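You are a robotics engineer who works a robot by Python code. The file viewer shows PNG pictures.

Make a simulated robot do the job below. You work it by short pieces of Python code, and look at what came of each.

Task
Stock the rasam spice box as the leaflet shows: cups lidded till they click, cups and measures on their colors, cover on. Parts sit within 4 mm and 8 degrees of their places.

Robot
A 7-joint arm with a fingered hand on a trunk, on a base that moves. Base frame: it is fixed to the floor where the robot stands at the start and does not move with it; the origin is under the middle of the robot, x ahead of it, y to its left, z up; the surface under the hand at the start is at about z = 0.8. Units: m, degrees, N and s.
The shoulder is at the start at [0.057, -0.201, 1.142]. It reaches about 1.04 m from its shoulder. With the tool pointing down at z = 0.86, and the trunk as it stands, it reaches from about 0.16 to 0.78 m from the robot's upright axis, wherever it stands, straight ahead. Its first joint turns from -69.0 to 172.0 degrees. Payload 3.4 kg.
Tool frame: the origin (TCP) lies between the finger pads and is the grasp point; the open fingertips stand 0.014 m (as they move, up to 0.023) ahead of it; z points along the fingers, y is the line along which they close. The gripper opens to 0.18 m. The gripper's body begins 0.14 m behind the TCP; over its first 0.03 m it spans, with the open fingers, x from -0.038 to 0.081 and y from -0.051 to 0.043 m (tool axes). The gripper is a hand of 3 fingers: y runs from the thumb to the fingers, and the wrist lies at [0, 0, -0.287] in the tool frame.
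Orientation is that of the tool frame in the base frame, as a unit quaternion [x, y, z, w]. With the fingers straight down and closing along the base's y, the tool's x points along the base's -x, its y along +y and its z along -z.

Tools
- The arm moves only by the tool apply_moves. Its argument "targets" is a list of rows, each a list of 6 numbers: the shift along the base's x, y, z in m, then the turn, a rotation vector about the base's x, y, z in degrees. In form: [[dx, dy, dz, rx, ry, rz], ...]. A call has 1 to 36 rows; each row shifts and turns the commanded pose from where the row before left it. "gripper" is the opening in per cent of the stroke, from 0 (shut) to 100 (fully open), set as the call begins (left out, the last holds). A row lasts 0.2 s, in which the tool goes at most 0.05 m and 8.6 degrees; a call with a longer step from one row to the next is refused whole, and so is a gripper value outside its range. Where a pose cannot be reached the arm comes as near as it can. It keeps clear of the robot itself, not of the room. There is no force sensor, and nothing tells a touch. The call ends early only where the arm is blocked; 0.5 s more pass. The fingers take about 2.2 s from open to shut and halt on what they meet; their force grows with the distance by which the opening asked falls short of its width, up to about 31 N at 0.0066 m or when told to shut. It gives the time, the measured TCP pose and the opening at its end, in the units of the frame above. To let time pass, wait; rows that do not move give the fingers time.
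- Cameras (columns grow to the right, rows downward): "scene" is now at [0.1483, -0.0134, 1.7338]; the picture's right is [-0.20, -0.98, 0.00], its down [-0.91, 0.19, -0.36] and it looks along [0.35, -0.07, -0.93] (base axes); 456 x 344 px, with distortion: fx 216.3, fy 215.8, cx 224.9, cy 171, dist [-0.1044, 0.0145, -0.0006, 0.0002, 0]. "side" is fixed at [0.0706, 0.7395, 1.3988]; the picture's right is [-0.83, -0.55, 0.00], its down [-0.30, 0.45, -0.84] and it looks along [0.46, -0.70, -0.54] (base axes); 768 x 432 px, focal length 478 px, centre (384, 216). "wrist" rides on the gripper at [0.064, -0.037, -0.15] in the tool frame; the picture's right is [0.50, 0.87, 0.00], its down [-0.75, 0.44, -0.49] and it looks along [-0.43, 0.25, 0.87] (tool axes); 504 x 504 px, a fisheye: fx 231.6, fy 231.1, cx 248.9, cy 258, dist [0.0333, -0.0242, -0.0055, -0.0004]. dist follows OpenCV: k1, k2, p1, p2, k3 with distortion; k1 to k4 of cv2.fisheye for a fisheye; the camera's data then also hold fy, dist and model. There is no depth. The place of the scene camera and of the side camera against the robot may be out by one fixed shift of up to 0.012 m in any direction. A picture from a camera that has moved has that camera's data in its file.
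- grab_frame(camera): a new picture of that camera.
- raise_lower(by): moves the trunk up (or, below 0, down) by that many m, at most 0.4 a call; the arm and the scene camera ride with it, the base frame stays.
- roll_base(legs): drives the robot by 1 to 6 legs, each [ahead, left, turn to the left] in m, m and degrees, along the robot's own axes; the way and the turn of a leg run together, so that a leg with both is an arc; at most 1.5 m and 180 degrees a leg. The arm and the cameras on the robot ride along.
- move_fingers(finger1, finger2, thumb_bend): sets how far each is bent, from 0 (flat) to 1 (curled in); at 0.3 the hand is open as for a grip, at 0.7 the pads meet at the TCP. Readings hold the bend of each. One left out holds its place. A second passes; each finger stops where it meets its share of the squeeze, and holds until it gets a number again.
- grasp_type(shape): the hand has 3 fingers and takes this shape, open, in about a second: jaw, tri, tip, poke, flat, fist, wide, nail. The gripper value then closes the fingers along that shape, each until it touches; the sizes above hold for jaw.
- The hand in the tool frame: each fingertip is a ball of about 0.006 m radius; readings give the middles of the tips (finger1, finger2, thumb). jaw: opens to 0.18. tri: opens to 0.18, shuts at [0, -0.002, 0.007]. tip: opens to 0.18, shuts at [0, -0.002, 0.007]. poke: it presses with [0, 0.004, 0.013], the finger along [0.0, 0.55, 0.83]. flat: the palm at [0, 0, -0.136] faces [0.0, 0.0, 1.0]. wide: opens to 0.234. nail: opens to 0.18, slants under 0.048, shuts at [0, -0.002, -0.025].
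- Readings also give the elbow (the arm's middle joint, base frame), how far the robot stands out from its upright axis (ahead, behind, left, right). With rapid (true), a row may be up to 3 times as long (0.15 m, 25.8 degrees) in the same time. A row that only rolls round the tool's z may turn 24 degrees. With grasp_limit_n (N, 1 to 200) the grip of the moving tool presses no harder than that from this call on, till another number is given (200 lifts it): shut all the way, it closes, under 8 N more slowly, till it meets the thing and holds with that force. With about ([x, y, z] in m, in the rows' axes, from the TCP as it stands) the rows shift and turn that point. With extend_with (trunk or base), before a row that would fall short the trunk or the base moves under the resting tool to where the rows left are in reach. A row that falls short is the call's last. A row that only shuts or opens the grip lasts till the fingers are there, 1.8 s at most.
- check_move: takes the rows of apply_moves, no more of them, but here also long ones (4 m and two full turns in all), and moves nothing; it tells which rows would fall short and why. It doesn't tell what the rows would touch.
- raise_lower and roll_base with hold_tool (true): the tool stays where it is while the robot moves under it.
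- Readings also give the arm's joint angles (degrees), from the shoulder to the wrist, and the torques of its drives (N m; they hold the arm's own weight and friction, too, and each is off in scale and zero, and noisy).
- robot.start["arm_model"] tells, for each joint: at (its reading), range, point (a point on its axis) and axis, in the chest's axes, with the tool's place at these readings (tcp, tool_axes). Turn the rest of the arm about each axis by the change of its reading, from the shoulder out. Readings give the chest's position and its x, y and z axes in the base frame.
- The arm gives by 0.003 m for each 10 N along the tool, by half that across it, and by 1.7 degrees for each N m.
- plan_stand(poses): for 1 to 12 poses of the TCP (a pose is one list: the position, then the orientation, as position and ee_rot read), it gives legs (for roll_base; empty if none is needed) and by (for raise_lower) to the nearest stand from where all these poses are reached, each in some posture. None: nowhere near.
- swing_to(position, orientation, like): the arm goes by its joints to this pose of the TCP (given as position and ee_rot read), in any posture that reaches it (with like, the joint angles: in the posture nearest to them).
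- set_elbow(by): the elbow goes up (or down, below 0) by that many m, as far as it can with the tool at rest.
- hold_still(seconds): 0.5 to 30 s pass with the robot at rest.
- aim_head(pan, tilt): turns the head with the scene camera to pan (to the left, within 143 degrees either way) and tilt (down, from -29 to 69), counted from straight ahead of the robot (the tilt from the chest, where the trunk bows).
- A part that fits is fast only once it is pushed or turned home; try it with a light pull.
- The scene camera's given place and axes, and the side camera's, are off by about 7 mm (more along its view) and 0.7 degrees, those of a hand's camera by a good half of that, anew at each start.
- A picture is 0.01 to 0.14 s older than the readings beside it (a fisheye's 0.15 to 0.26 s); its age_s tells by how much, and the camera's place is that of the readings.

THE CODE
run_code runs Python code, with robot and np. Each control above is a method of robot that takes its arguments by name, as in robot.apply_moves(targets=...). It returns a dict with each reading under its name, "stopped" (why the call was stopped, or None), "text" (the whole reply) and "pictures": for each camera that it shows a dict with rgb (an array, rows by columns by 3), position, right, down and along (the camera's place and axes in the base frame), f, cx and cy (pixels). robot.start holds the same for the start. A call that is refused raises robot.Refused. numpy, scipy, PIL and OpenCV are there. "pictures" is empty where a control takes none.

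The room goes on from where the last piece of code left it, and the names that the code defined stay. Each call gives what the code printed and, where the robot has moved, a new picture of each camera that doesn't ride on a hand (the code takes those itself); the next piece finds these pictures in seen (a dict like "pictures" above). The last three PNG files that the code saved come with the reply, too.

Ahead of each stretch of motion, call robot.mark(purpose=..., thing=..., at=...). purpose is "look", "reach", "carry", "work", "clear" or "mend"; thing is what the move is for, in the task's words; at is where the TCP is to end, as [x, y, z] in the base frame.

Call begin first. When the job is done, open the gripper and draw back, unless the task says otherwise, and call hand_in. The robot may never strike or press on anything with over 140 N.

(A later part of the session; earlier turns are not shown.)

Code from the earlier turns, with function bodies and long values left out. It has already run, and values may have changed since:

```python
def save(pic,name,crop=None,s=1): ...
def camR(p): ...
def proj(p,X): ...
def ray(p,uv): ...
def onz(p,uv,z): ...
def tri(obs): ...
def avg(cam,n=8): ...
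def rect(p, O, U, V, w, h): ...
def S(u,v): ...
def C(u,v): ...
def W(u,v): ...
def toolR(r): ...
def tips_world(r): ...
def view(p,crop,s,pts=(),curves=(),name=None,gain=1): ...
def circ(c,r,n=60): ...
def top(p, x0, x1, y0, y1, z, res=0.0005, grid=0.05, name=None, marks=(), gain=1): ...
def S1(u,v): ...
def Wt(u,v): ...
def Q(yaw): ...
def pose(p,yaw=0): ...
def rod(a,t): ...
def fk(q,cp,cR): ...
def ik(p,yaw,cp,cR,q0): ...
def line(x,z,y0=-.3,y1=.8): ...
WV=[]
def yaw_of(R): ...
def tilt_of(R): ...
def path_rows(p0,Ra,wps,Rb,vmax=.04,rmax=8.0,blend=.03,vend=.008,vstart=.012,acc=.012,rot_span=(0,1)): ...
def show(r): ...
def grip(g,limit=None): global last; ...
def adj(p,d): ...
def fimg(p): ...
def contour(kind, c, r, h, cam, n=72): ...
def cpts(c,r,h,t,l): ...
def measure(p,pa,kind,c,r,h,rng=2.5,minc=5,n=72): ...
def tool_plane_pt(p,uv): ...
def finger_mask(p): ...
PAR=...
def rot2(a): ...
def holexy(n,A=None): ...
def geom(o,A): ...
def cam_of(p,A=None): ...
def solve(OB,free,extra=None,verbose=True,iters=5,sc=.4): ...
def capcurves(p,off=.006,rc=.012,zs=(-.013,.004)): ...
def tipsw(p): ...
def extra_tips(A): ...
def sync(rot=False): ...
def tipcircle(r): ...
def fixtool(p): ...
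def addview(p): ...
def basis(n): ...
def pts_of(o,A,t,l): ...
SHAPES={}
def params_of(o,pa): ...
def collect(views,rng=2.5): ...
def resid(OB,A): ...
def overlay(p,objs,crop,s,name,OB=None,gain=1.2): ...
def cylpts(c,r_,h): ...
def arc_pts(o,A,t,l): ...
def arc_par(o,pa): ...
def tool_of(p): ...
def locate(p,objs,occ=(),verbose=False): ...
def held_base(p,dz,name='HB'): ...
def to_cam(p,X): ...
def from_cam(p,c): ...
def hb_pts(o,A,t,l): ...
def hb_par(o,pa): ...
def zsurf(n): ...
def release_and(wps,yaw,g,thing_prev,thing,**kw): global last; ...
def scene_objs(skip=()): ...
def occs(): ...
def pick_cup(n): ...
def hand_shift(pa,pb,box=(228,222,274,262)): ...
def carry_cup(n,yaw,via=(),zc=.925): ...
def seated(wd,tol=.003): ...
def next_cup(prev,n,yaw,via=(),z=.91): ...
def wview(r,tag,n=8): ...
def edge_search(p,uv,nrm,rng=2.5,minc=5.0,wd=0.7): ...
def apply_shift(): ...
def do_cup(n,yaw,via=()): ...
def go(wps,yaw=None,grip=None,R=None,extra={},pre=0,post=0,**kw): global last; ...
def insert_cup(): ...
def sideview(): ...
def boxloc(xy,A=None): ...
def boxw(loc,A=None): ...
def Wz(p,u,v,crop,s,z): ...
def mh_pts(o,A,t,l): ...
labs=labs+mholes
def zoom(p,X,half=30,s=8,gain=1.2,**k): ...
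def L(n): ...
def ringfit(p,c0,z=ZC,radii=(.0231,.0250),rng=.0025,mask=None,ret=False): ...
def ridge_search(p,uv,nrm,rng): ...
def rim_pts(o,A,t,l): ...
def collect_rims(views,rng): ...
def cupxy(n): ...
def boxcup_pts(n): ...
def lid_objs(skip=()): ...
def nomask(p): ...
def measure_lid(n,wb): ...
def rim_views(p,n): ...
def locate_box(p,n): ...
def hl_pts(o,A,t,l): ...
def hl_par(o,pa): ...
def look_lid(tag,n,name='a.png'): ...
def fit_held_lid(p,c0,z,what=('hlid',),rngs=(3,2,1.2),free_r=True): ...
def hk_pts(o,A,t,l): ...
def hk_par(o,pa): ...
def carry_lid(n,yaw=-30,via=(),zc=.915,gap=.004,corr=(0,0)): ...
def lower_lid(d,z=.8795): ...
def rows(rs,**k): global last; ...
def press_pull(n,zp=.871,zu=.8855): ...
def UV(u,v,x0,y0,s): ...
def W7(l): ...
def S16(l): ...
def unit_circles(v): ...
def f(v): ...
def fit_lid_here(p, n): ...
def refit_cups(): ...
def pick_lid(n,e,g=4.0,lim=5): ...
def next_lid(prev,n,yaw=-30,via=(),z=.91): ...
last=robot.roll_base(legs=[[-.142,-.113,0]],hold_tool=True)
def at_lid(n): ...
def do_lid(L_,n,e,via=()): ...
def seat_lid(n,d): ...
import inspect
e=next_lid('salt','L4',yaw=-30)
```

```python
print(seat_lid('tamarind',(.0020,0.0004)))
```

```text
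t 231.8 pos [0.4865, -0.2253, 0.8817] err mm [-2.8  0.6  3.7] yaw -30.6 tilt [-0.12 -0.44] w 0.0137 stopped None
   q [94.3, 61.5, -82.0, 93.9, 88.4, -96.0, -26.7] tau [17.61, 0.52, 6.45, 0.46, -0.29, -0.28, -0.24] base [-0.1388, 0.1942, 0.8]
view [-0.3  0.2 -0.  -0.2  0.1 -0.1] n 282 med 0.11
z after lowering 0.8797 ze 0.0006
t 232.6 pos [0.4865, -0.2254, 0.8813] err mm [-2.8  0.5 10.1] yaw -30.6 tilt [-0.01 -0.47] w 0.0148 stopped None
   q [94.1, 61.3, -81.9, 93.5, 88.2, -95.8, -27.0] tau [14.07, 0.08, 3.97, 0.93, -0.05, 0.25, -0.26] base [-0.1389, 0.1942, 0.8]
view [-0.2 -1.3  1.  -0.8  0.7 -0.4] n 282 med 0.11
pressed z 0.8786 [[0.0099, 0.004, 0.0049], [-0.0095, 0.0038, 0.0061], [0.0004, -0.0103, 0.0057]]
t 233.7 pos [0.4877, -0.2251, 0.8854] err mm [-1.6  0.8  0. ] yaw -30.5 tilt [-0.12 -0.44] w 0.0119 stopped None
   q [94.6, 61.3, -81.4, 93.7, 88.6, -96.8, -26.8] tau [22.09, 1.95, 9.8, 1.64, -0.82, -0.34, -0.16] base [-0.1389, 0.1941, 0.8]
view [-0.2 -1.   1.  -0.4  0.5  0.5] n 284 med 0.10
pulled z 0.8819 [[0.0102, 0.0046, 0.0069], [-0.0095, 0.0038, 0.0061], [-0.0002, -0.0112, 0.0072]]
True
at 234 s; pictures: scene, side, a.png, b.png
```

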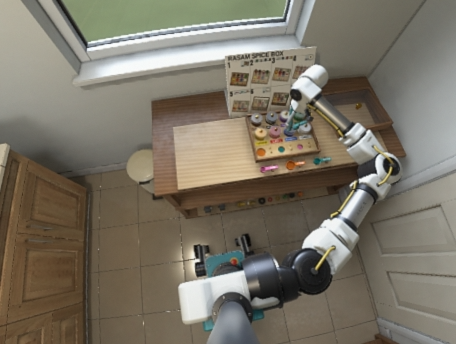

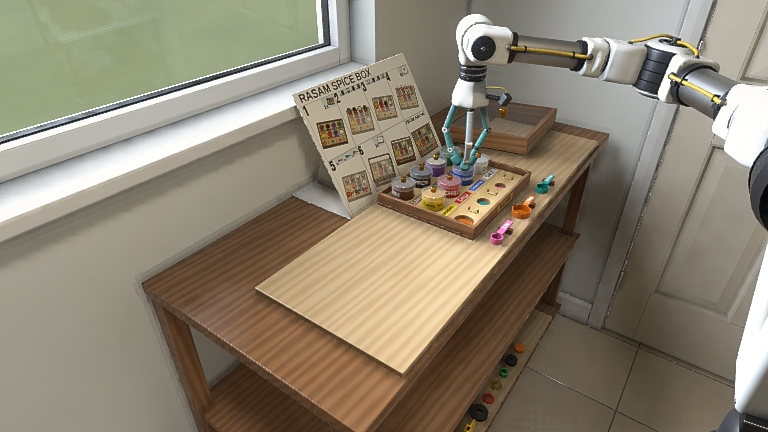

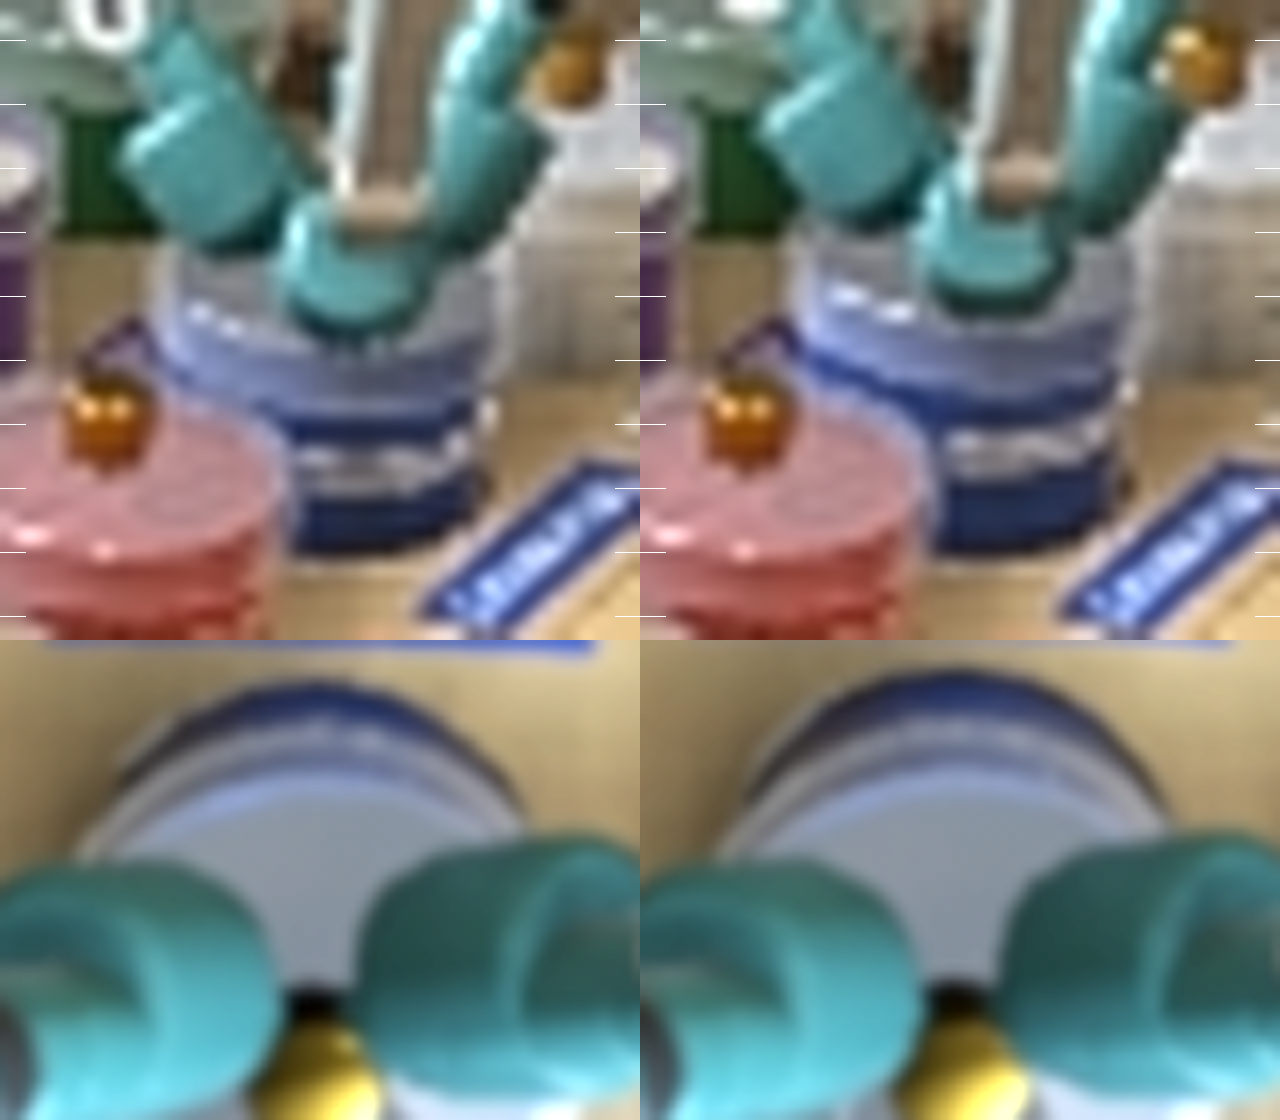

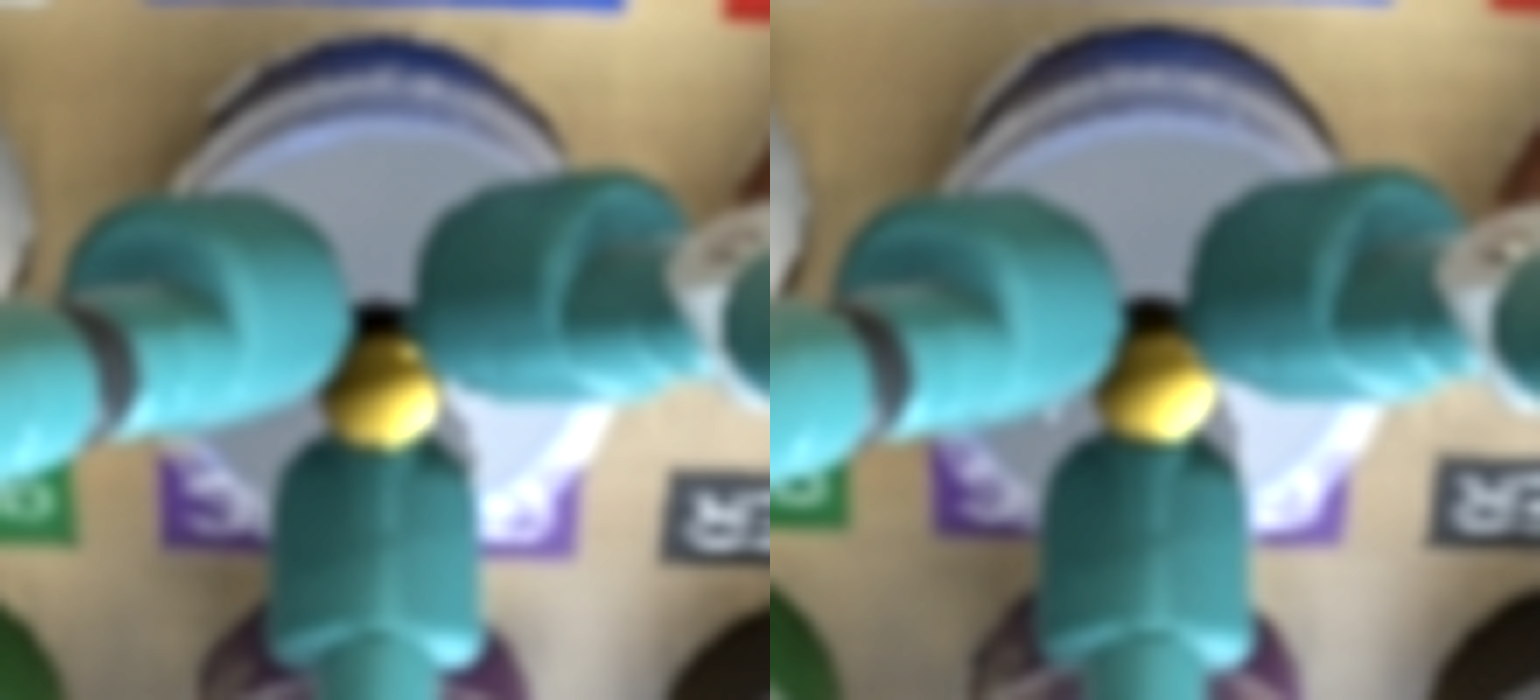

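```python
print([ (i,p['tag'].split('#')[0],np.round(p['tp'],3).tolist()) for i,p in enumerate(WV)])
print(SHAPES.keys()); print({k:np.round(v,4).tolist() for k,v in PAR.items() if not k.startswith('v')})
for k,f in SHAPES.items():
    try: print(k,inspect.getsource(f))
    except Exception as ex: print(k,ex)
```

```text
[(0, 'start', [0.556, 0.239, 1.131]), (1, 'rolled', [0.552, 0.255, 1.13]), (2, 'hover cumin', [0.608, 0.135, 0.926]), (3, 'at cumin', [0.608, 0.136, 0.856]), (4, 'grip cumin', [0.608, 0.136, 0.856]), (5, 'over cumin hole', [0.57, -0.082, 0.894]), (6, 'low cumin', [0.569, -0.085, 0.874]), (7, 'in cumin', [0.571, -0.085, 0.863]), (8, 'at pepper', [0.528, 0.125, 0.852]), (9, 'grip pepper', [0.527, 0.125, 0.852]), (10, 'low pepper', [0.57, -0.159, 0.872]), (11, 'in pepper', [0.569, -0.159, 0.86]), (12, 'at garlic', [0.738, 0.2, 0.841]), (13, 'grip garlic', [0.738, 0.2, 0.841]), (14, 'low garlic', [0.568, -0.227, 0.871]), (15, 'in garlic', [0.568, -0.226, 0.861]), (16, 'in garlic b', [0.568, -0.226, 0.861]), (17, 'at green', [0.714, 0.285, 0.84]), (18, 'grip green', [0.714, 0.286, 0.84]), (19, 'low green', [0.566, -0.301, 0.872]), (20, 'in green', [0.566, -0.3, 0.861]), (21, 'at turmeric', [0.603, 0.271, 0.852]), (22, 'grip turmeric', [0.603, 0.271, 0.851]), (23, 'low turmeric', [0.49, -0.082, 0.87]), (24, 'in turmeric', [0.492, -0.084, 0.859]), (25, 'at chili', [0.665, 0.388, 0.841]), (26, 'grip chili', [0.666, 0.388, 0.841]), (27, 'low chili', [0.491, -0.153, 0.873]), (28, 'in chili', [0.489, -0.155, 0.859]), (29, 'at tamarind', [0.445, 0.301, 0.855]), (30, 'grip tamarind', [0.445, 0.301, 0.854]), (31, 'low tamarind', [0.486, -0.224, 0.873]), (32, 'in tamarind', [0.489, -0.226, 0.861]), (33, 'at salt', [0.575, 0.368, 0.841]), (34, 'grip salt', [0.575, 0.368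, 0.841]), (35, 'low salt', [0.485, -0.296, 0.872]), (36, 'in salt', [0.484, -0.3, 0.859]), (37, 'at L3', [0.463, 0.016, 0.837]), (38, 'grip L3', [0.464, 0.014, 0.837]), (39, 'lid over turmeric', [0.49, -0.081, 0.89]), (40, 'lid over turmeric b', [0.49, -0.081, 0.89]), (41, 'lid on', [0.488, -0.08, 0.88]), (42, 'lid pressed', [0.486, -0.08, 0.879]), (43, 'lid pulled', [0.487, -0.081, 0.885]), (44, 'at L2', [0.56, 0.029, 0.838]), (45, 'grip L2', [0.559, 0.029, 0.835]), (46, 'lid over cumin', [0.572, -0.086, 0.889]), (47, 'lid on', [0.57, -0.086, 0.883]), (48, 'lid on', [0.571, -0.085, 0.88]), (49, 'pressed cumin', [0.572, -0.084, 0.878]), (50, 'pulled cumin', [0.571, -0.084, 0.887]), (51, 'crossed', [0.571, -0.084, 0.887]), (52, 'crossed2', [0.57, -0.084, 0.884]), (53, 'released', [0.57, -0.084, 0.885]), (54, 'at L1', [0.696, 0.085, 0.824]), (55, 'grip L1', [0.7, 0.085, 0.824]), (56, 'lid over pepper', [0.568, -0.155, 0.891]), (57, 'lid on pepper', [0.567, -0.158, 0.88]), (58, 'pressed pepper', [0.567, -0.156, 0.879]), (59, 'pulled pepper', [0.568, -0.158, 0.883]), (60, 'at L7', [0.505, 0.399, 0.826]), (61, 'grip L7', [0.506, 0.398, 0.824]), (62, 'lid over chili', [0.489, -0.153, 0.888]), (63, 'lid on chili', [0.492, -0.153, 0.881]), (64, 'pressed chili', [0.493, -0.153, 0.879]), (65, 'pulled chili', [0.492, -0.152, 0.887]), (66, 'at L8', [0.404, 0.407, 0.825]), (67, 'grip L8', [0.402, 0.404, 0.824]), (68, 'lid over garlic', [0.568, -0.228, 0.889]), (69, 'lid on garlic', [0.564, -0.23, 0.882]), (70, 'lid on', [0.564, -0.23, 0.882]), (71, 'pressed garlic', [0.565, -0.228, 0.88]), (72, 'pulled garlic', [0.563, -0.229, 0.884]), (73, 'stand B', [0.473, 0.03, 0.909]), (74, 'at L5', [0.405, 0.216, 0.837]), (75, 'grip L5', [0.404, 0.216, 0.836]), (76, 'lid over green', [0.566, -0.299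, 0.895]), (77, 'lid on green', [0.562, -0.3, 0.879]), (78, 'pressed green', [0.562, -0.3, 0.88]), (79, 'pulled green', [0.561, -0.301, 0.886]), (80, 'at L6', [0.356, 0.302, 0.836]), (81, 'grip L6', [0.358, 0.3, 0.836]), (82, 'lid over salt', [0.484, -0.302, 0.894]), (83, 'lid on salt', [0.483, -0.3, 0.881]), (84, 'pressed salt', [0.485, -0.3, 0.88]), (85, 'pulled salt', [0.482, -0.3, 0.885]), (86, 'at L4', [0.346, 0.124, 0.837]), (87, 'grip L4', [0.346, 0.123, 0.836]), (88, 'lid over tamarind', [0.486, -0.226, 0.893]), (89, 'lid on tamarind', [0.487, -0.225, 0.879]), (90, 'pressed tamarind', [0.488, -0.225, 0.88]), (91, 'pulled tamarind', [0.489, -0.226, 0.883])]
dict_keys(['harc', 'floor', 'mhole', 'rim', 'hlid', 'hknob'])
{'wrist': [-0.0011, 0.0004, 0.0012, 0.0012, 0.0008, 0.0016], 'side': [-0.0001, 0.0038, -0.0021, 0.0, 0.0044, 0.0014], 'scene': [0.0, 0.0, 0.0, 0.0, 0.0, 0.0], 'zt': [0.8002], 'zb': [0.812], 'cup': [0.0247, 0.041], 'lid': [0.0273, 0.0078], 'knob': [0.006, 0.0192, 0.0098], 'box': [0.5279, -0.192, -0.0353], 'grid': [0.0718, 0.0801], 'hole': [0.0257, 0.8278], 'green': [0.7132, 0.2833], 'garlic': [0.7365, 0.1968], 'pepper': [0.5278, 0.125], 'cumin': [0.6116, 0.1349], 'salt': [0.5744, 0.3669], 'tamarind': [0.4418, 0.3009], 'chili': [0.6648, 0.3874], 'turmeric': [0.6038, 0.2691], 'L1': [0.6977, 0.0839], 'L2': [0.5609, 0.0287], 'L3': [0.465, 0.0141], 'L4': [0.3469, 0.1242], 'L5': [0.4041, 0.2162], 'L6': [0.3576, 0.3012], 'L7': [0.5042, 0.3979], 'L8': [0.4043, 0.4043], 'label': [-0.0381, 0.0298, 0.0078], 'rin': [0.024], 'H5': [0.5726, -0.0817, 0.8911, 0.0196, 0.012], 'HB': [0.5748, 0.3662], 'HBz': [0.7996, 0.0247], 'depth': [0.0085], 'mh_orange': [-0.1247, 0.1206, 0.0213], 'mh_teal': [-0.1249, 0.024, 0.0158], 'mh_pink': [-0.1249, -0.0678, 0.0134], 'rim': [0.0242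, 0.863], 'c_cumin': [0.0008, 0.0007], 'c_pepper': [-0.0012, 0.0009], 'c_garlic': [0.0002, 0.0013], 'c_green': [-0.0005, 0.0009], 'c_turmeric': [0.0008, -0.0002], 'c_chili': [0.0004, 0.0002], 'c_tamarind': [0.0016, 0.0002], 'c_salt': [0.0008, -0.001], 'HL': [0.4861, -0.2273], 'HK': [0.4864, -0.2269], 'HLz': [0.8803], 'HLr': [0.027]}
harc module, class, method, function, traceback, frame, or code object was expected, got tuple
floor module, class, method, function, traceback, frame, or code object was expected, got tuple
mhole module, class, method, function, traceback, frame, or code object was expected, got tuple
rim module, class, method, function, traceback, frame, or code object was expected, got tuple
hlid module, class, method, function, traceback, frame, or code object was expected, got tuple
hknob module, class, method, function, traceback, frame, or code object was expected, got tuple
at 234 s; pictures: none, as the robot has not moved
```

```python
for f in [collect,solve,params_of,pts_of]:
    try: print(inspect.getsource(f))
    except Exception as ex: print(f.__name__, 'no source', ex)
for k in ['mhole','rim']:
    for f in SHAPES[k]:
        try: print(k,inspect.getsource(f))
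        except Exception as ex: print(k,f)
print(labs[-4:])
ims=[view(cam_of(WV[i]),(0,0,504,260),2.5,gain=1.2) for i in (24,28,32,36)]
save(np.vstack(ims[:2]),'a.png'); save(np.vstack(ims[2:]),'b.png')
s=avg('side',16); view(cam_of(s),(440,150,580,260),9,name='c.png',gain=1.15); sd1=s
```

```text
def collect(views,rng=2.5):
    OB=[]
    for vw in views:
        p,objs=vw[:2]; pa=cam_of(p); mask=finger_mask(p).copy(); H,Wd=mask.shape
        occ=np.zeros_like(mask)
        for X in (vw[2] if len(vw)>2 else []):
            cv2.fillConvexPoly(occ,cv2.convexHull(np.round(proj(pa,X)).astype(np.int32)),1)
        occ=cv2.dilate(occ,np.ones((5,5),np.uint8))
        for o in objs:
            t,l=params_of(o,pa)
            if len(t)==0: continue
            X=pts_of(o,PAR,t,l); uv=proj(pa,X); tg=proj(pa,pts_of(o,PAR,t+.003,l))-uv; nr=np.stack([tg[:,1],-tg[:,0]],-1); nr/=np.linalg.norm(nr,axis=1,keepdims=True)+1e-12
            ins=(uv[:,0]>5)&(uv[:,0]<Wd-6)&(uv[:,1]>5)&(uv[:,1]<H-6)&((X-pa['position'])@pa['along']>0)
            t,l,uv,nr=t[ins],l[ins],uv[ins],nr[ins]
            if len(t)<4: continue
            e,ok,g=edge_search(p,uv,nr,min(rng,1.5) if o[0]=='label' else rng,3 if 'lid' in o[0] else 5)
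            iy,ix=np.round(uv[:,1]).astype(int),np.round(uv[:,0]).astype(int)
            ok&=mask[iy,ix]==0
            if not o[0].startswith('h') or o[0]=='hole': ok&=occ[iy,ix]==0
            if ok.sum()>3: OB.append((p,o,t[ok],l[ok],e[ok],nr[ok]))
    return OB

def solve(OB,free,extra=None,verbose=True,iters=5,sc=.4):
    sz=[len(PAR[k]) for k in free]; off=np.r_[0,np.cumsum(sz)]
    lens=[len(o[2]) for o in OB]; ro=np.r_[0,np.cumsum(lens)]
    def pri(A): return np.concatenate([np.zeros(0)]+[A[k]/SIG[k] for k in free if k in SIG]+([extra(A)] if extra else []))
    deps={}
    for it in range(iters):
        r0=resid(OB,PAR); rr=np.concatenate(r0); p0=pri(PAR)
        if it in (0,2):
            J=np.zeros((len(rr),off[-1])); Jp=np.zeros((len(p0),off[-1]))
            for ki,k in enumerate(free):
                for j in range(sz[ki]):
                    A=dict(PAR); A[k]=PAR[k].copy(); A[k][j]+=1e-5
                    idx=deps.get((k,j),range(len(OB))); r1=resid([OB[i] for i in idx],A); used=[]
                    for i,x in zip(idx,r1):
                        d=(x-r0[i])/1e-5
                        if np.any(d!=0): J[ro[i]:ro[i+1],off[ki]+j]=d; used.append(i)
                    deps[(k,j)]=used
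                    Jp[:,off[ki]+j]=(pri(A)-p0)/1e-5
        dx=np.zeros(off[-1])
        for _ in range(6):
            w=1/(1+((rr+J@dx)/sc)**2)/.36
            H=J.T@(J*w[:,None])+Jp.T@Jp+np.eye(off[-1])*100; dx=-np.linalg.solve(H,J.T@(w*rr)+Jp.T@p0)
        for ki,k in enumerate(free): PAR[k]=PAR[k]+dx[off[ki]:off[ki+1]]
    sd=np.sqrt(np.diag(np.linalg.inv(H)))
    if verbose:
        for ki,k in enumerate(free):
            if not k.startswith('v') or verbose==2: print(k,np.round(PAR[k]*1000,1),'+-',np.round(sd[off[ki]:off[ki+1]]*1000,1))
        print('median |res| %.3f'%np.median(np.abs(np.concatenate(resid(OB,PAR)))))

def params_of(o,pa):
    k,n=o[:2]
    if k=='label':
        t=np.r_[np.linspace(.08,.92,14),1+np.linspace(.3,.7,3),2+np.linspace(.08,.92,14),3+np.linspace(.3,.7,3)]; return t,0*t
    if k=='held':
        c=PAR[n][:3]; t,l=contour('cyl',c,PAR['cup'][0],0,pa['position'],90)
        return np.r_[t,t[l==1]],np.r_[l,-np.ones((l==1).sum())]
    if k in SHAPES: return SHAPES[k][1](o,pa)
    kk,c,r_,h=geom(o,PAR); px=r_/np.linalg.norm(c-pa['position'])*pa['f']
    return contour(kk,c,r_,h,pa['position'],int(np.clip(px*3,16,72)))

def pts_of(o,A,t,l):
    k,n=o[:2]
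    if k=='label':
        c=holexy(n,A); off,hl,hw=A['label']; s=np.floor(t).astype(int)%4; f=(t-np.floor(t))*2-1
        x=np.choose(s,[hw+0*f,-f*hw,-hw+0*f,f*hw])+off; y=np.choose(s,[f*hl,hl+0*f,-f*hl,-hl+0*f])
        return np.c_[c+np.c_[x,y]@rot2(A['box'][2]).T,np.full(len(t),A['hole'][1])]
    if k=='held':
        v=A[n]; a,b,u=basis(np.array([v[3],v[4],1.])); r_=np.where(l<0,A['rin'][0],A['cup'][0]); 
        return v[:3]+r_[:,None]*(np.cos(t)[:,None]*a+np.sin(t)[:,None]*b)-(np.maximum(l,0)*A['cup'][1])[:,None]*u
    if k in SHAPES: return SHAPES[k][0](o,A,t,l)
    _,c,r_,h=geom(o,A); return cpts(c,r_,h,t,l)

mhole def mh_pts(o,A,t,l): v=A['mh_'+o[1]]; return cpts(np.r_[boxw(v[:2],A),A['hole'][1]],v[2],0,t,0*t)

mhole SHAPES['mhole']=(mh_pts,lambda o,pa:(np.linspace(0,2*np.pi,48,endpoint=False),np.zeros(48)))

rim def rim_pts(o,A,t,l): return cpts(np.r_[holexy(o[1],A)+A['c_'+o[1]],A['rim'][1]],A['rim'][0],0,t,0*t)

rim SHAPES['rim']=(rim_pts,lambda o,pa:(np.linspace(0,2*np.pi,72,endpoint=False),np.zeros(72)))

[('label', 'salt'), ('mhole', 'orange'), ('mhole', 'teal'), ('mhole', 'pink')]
at 234 s; pictures: a.png, b.png, c.png
```

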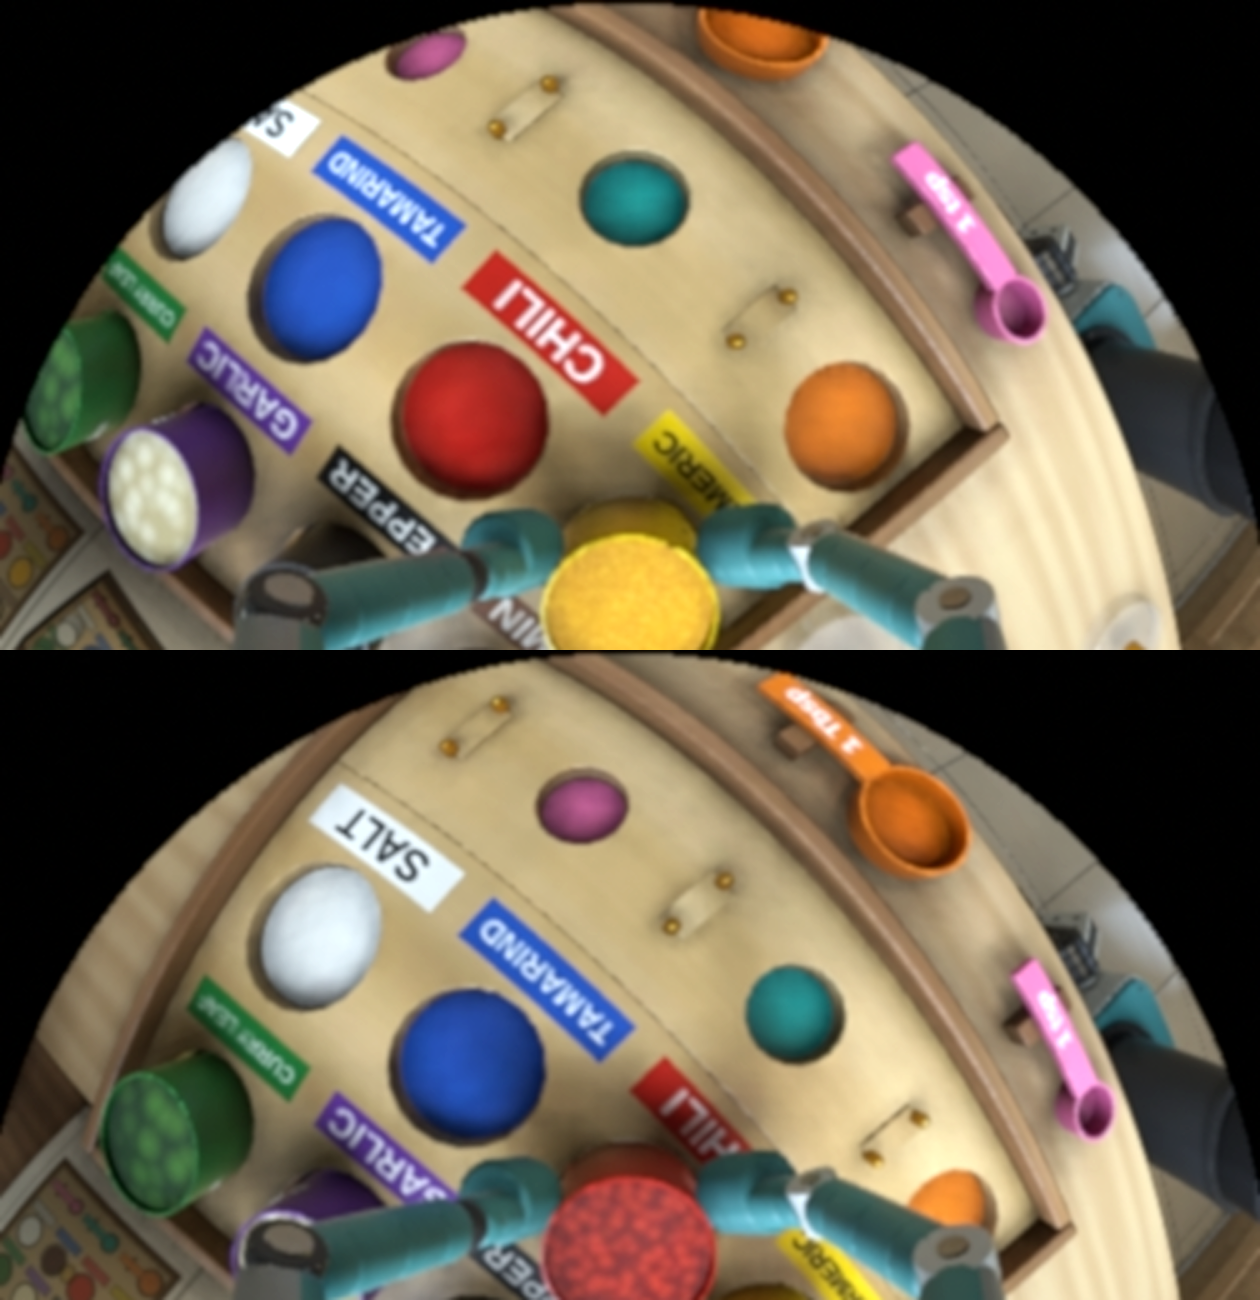

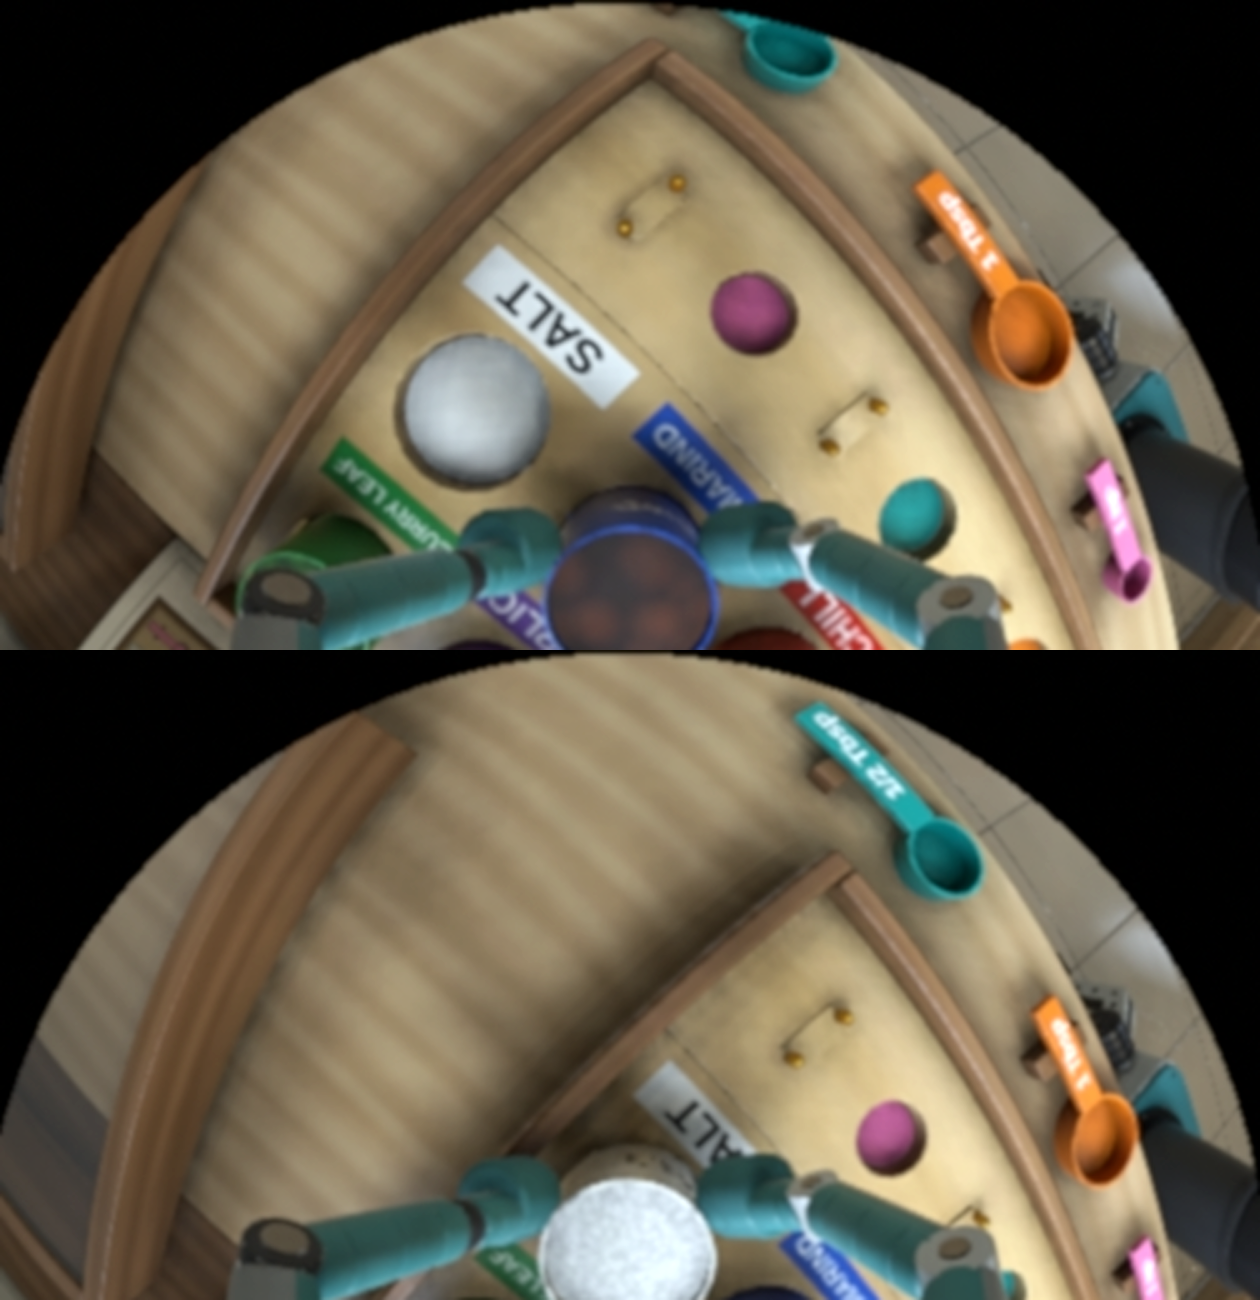

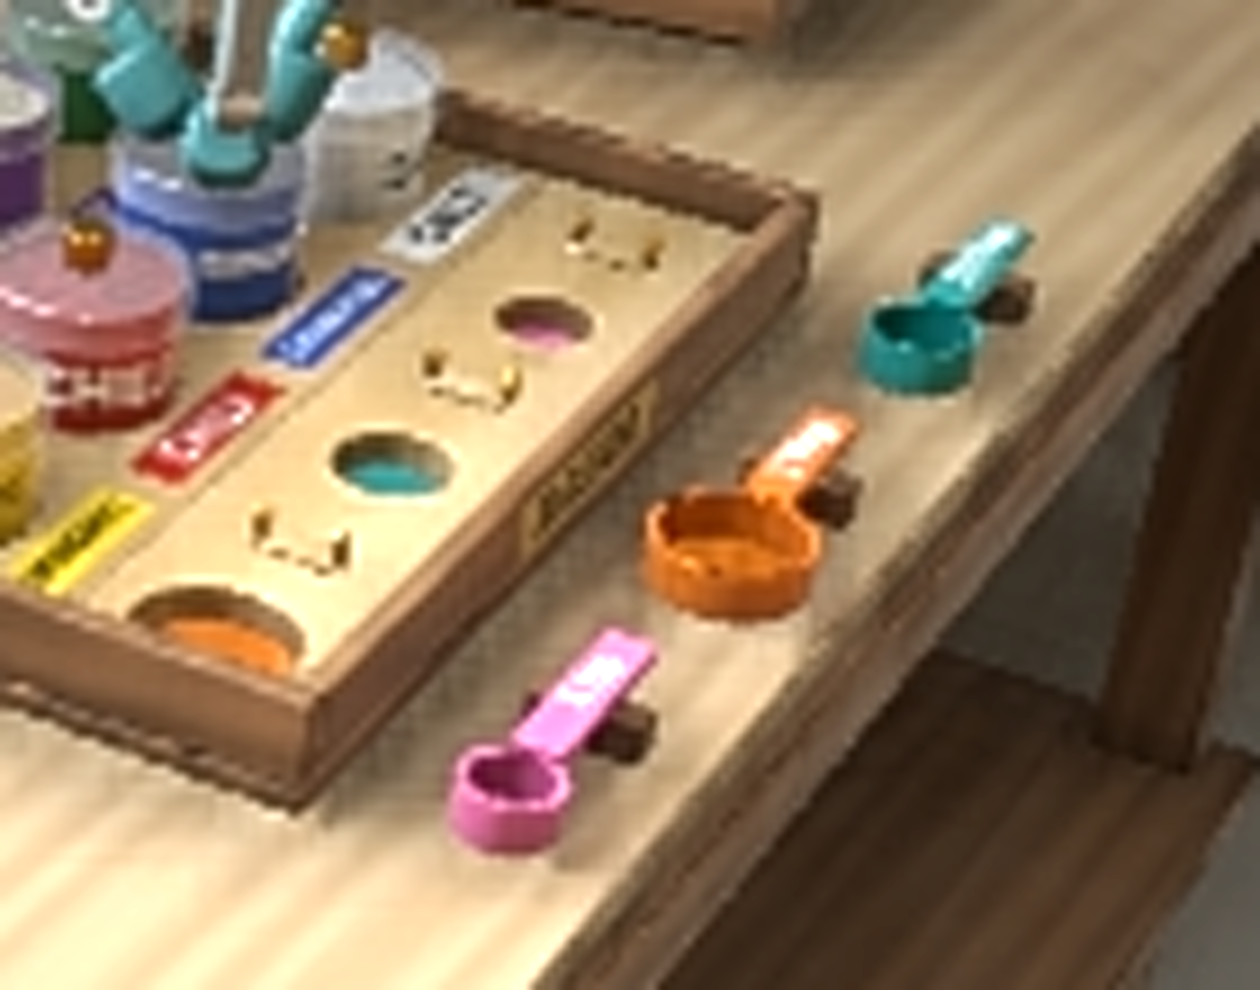

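```python
ims=[top(cam_of(WV[i]),.29,.44,-.40,-.02,.827,res=.0003,grid=.02,gain=1.2) for i in (24,32,36)]
save(np.vstack(ims),'a.png')
```

```text
at 234 s; pictures: a.png
```

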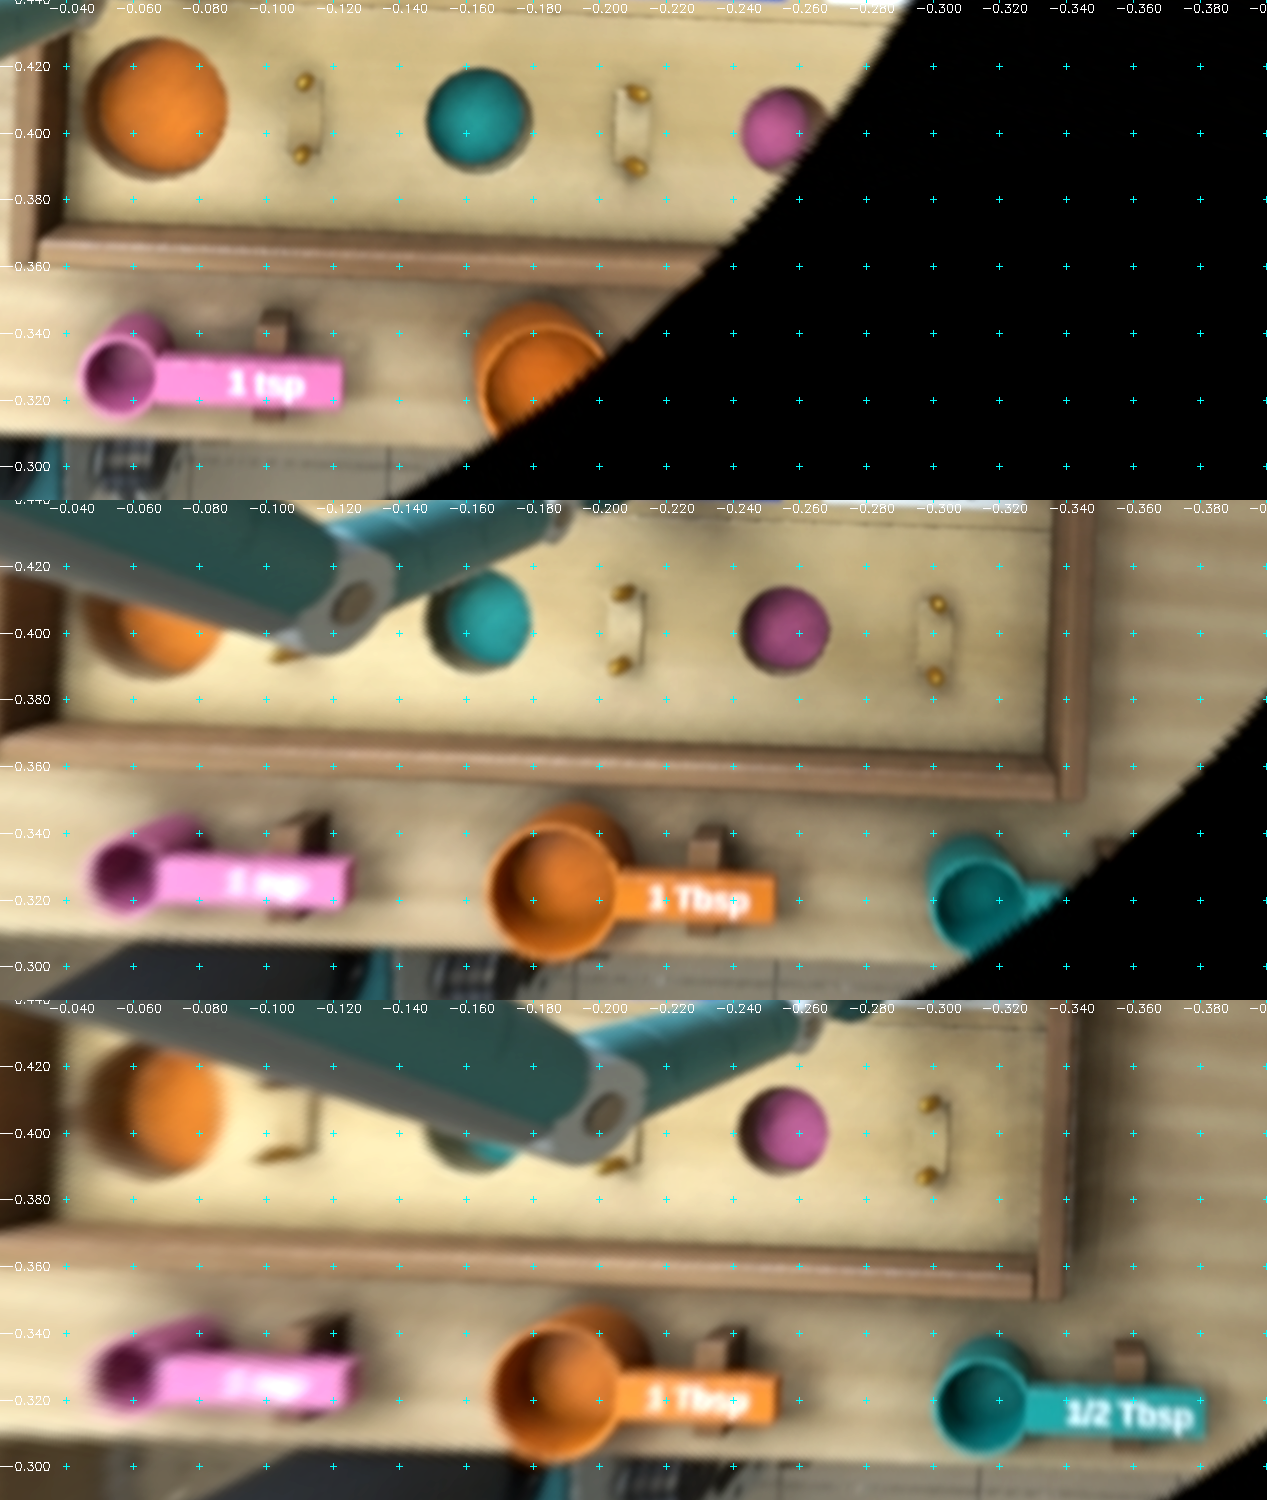

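```python
MS=['orange','teal','pink']
PAR['m_pink']=np.array([.327,-.0565,-.035]); PAR['m_orange']=np.array([.3225,-.1865,-.035]); PAR['m_teal']=np.array([.3185,-.3145,-.035])
PAR['mr_pink']=np.array([.012]); PAR['mr_orange']=np.array([.020]); PAR['mr_teal']=np.array([.0145])
PAR['mg']=np.array([.8265,.0072,.066,.002,.8265])  # bowl top z, handle half width, handle length, wall, handle z
def mb_pts(o,A,t,l):
    v=A['m_'+o[1]]; return cpts(np.r_[v[:2],A['mg'][0]],A['mr_'+o[1]][0],A['mg'][0]-A['zb'][0],t,l)
def mb_par(o,pa):
    v=PAR['m_'+o[1]]; t,l=contour('cyl',np.r_[v[:2],PAR['mg'][0]],PAR['mr_'+o[1]][0],0,pa['position'],48)
    k=np.abs((t-(v[2]-np.pi/2)+np.pi)%(2*np.pi)-np.pi)>np.arcsin(.009/PAR['mr_'+o[1]][0]); return t[k],l[k]
SHAPES['mbowl']=(mb_pts,mb_par)
def mi_pts(o,A,t,l):
    v=A['m_'+o[1]]; return cpts(np.r_[v[:2],A['mg'][0]],A['mr_'+o[1]][0]-A['mg'][3],0,t,0*t)
SHAPES['min']=(mi_pts,lambda o,pa:(np.linspace(0,2*np.pi,36,endpoint=False),np.zeros(36)))
def mhd_pts(o,A,t,l):
    v=A['m_'+o[1]]; hw,L=A['mg'][1:3]; r=A['mr_'+o[1]][0]+.002; s=np.floor(t).astype(int)%3; f=t-np.floor(t)
    x=np.choose(s,[hw+0*f,hw*(1-2*f),-hw+0*f]); y=np.choose(s,[-r-(L-r)*f,-L+0*f,-L+(L-r)*f])
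    return np.c_[v[:2]+np.c_[x,y]@rot2(v[2]).T,A['mg'][4]-l*A['mth'][0]]
PAR['mth']=np.array([.003])
def mhd_par(o,pa):
    t=np.r_[np.linspace(.05,.93,16),1+np.linspace(.25,.75,4),2+np.linspace(.07,.95,16)]
    v=PAR['m_'+o[1]]; c=rot2(-v[2])@(pa['position'][:2]-v[:2]); s=np.floor(t).astype(int)
    l=np.choose(s,[c[0]>.007,c[1]<-PAR['mg'][2],c[0]<-.007]).astype(float); return t,l
SHAPES['mhand']=(mhd_pts,mhd_par)
mobjs=[(k,m) for m in MS for k in('mbowl','mhand')]
ids=[23,24,27,28,31,32,35,36,39,41,43,62,63,65,73,74,82,83,85,86,88,89,91]
vs=[(WV[i],mobjs) for i in ids]+[(sd1,mobjs)]
for rng in (3,2,1.5,1.2):
    OB=collect(vs,rng); solve(OB,['m_'+m for m in MS]+['mr_'+m for m in MS]+['mg','mth'],verbose=rng==1.2,extra=lambda A:np.array([(A['mg'][3]-.002)/.0001,(A['mth'][0]-.003)/.001]))
ims=[overlay(WV[i],mobjs,(200,0,504,200),4,None,OB) for i in (28,36)]
save(np.vstack(ims),'a.png'); overlay(sd1,mobjs,(480,165,570,255),12,'b.png',OB)
```

```text
m_orange [ 321.2 -186.1  -24.8] +- [0.1 0.  1.7]
m_teal [ 317.4 -314.3  -35.4] +- [0.1 0.1 2.5]
m_pink [326.  -56.7 -31.3] +- [0.1 0.1 1.6]
mr_orange [20.2] +- [0.]
mr_teal [14.6] +- [0.1]
mr_pink [12.1] +- [0.1]
mg [824.1   6.4  65.7   2.  826.9] +- [0.1 0.1 0.1 0.1 0.2]
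mth [1.1] +- [0.3]
median |res| 0.246
at 234 s; pictures: a.png, b.png
```

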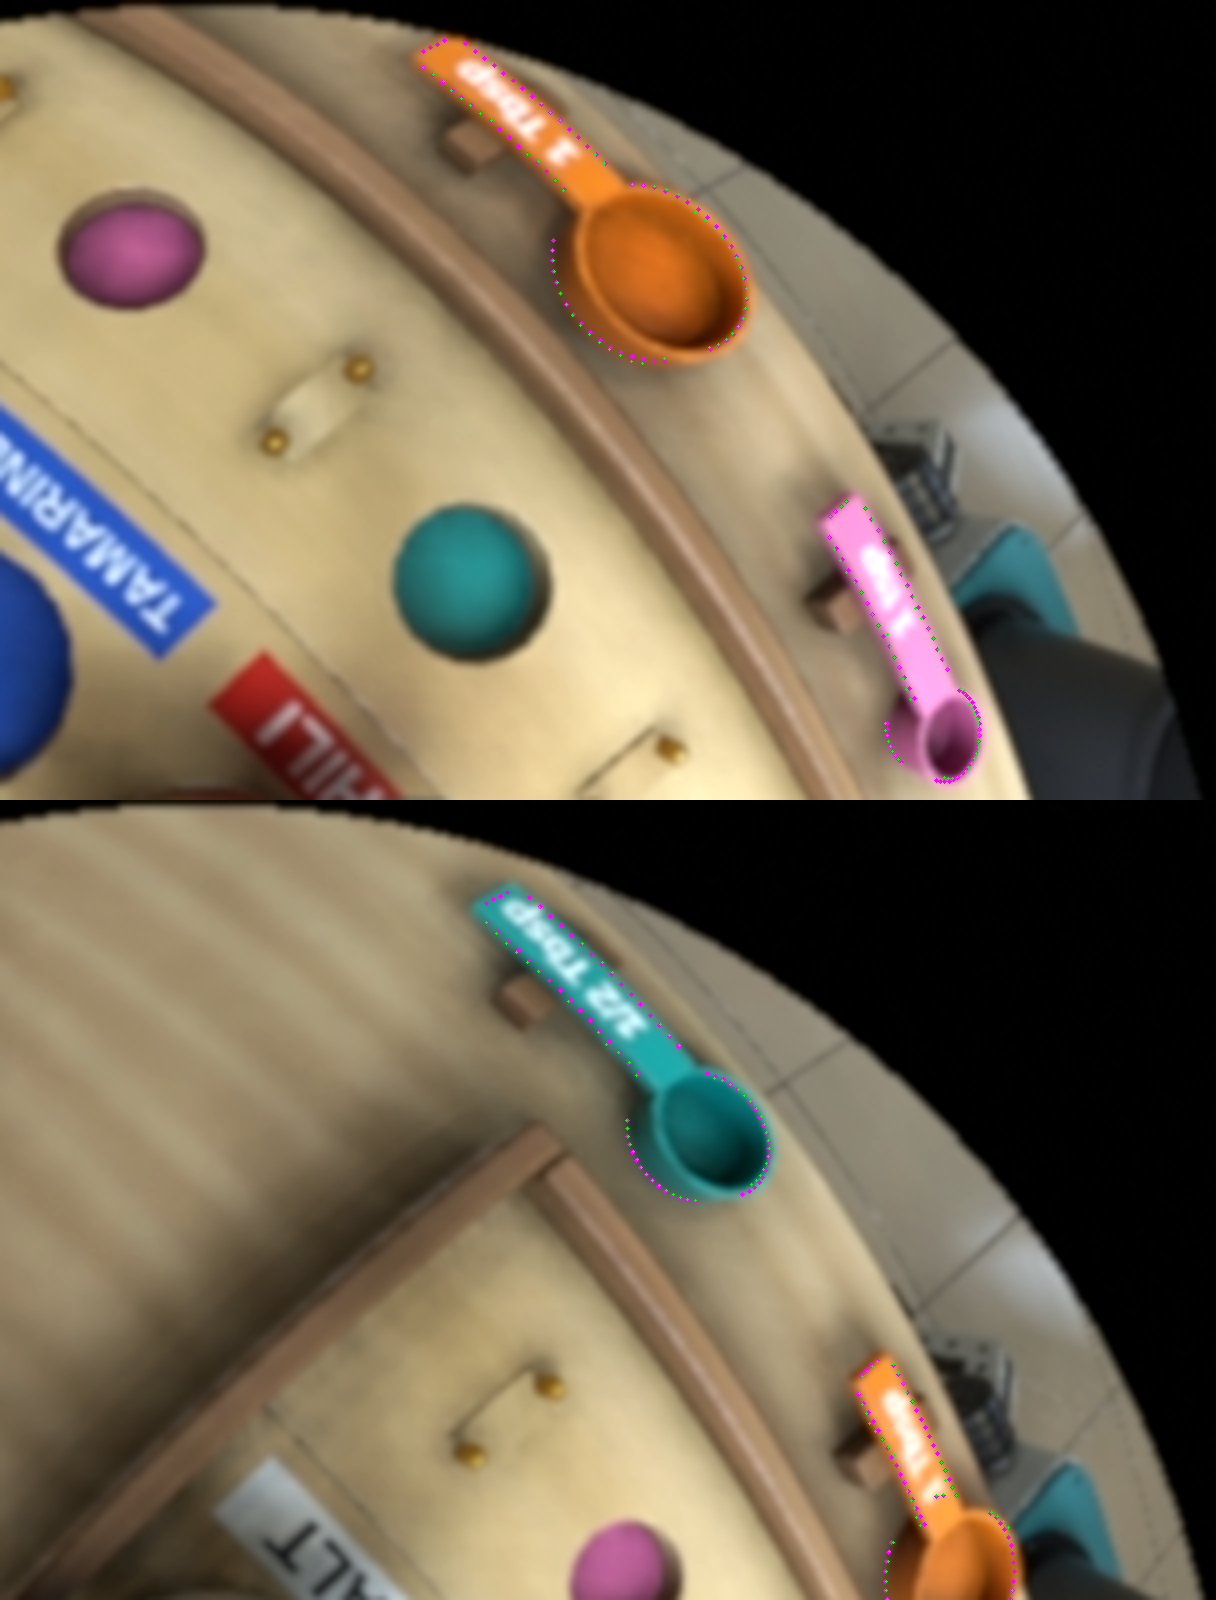

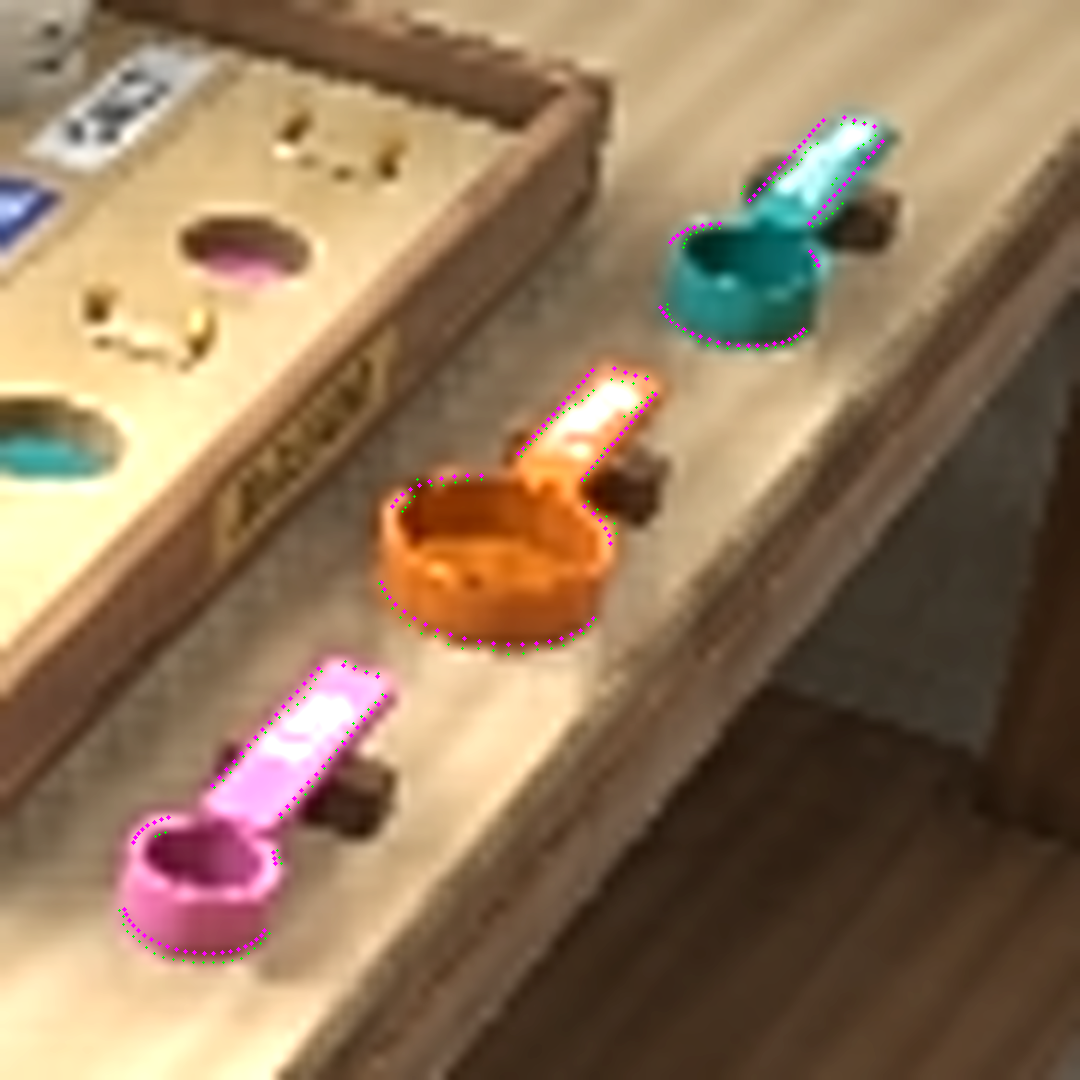

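```python
for i,m in ((32,'orange'),(36,'teal'),(24,'pink')):
    p=WV[i]; pa=cam_of(p); v=PAR['m_'+m]
    for X in ([v[0],v[1]-.025,.827],[v[0]+.025,v[1]-.025,.812],[v[0]+PAR['mr_'+m][0],v[1],.818]):
        u=np.round(proj(pa,np.array(X))).astype(int); print(m,p['rgb'][u[1],u[0]])
```

```text
orange [210 124  39]
orange [101  84  63]
orange [120  66  26]
teal [ 45 141 143]
teal [93 83 64]
teal [29 77 74]
pink [223 126 188]
pink [128 107  84]
pink [131  68  99]
at 234 s; pictures: none, as the robot has not moved
```

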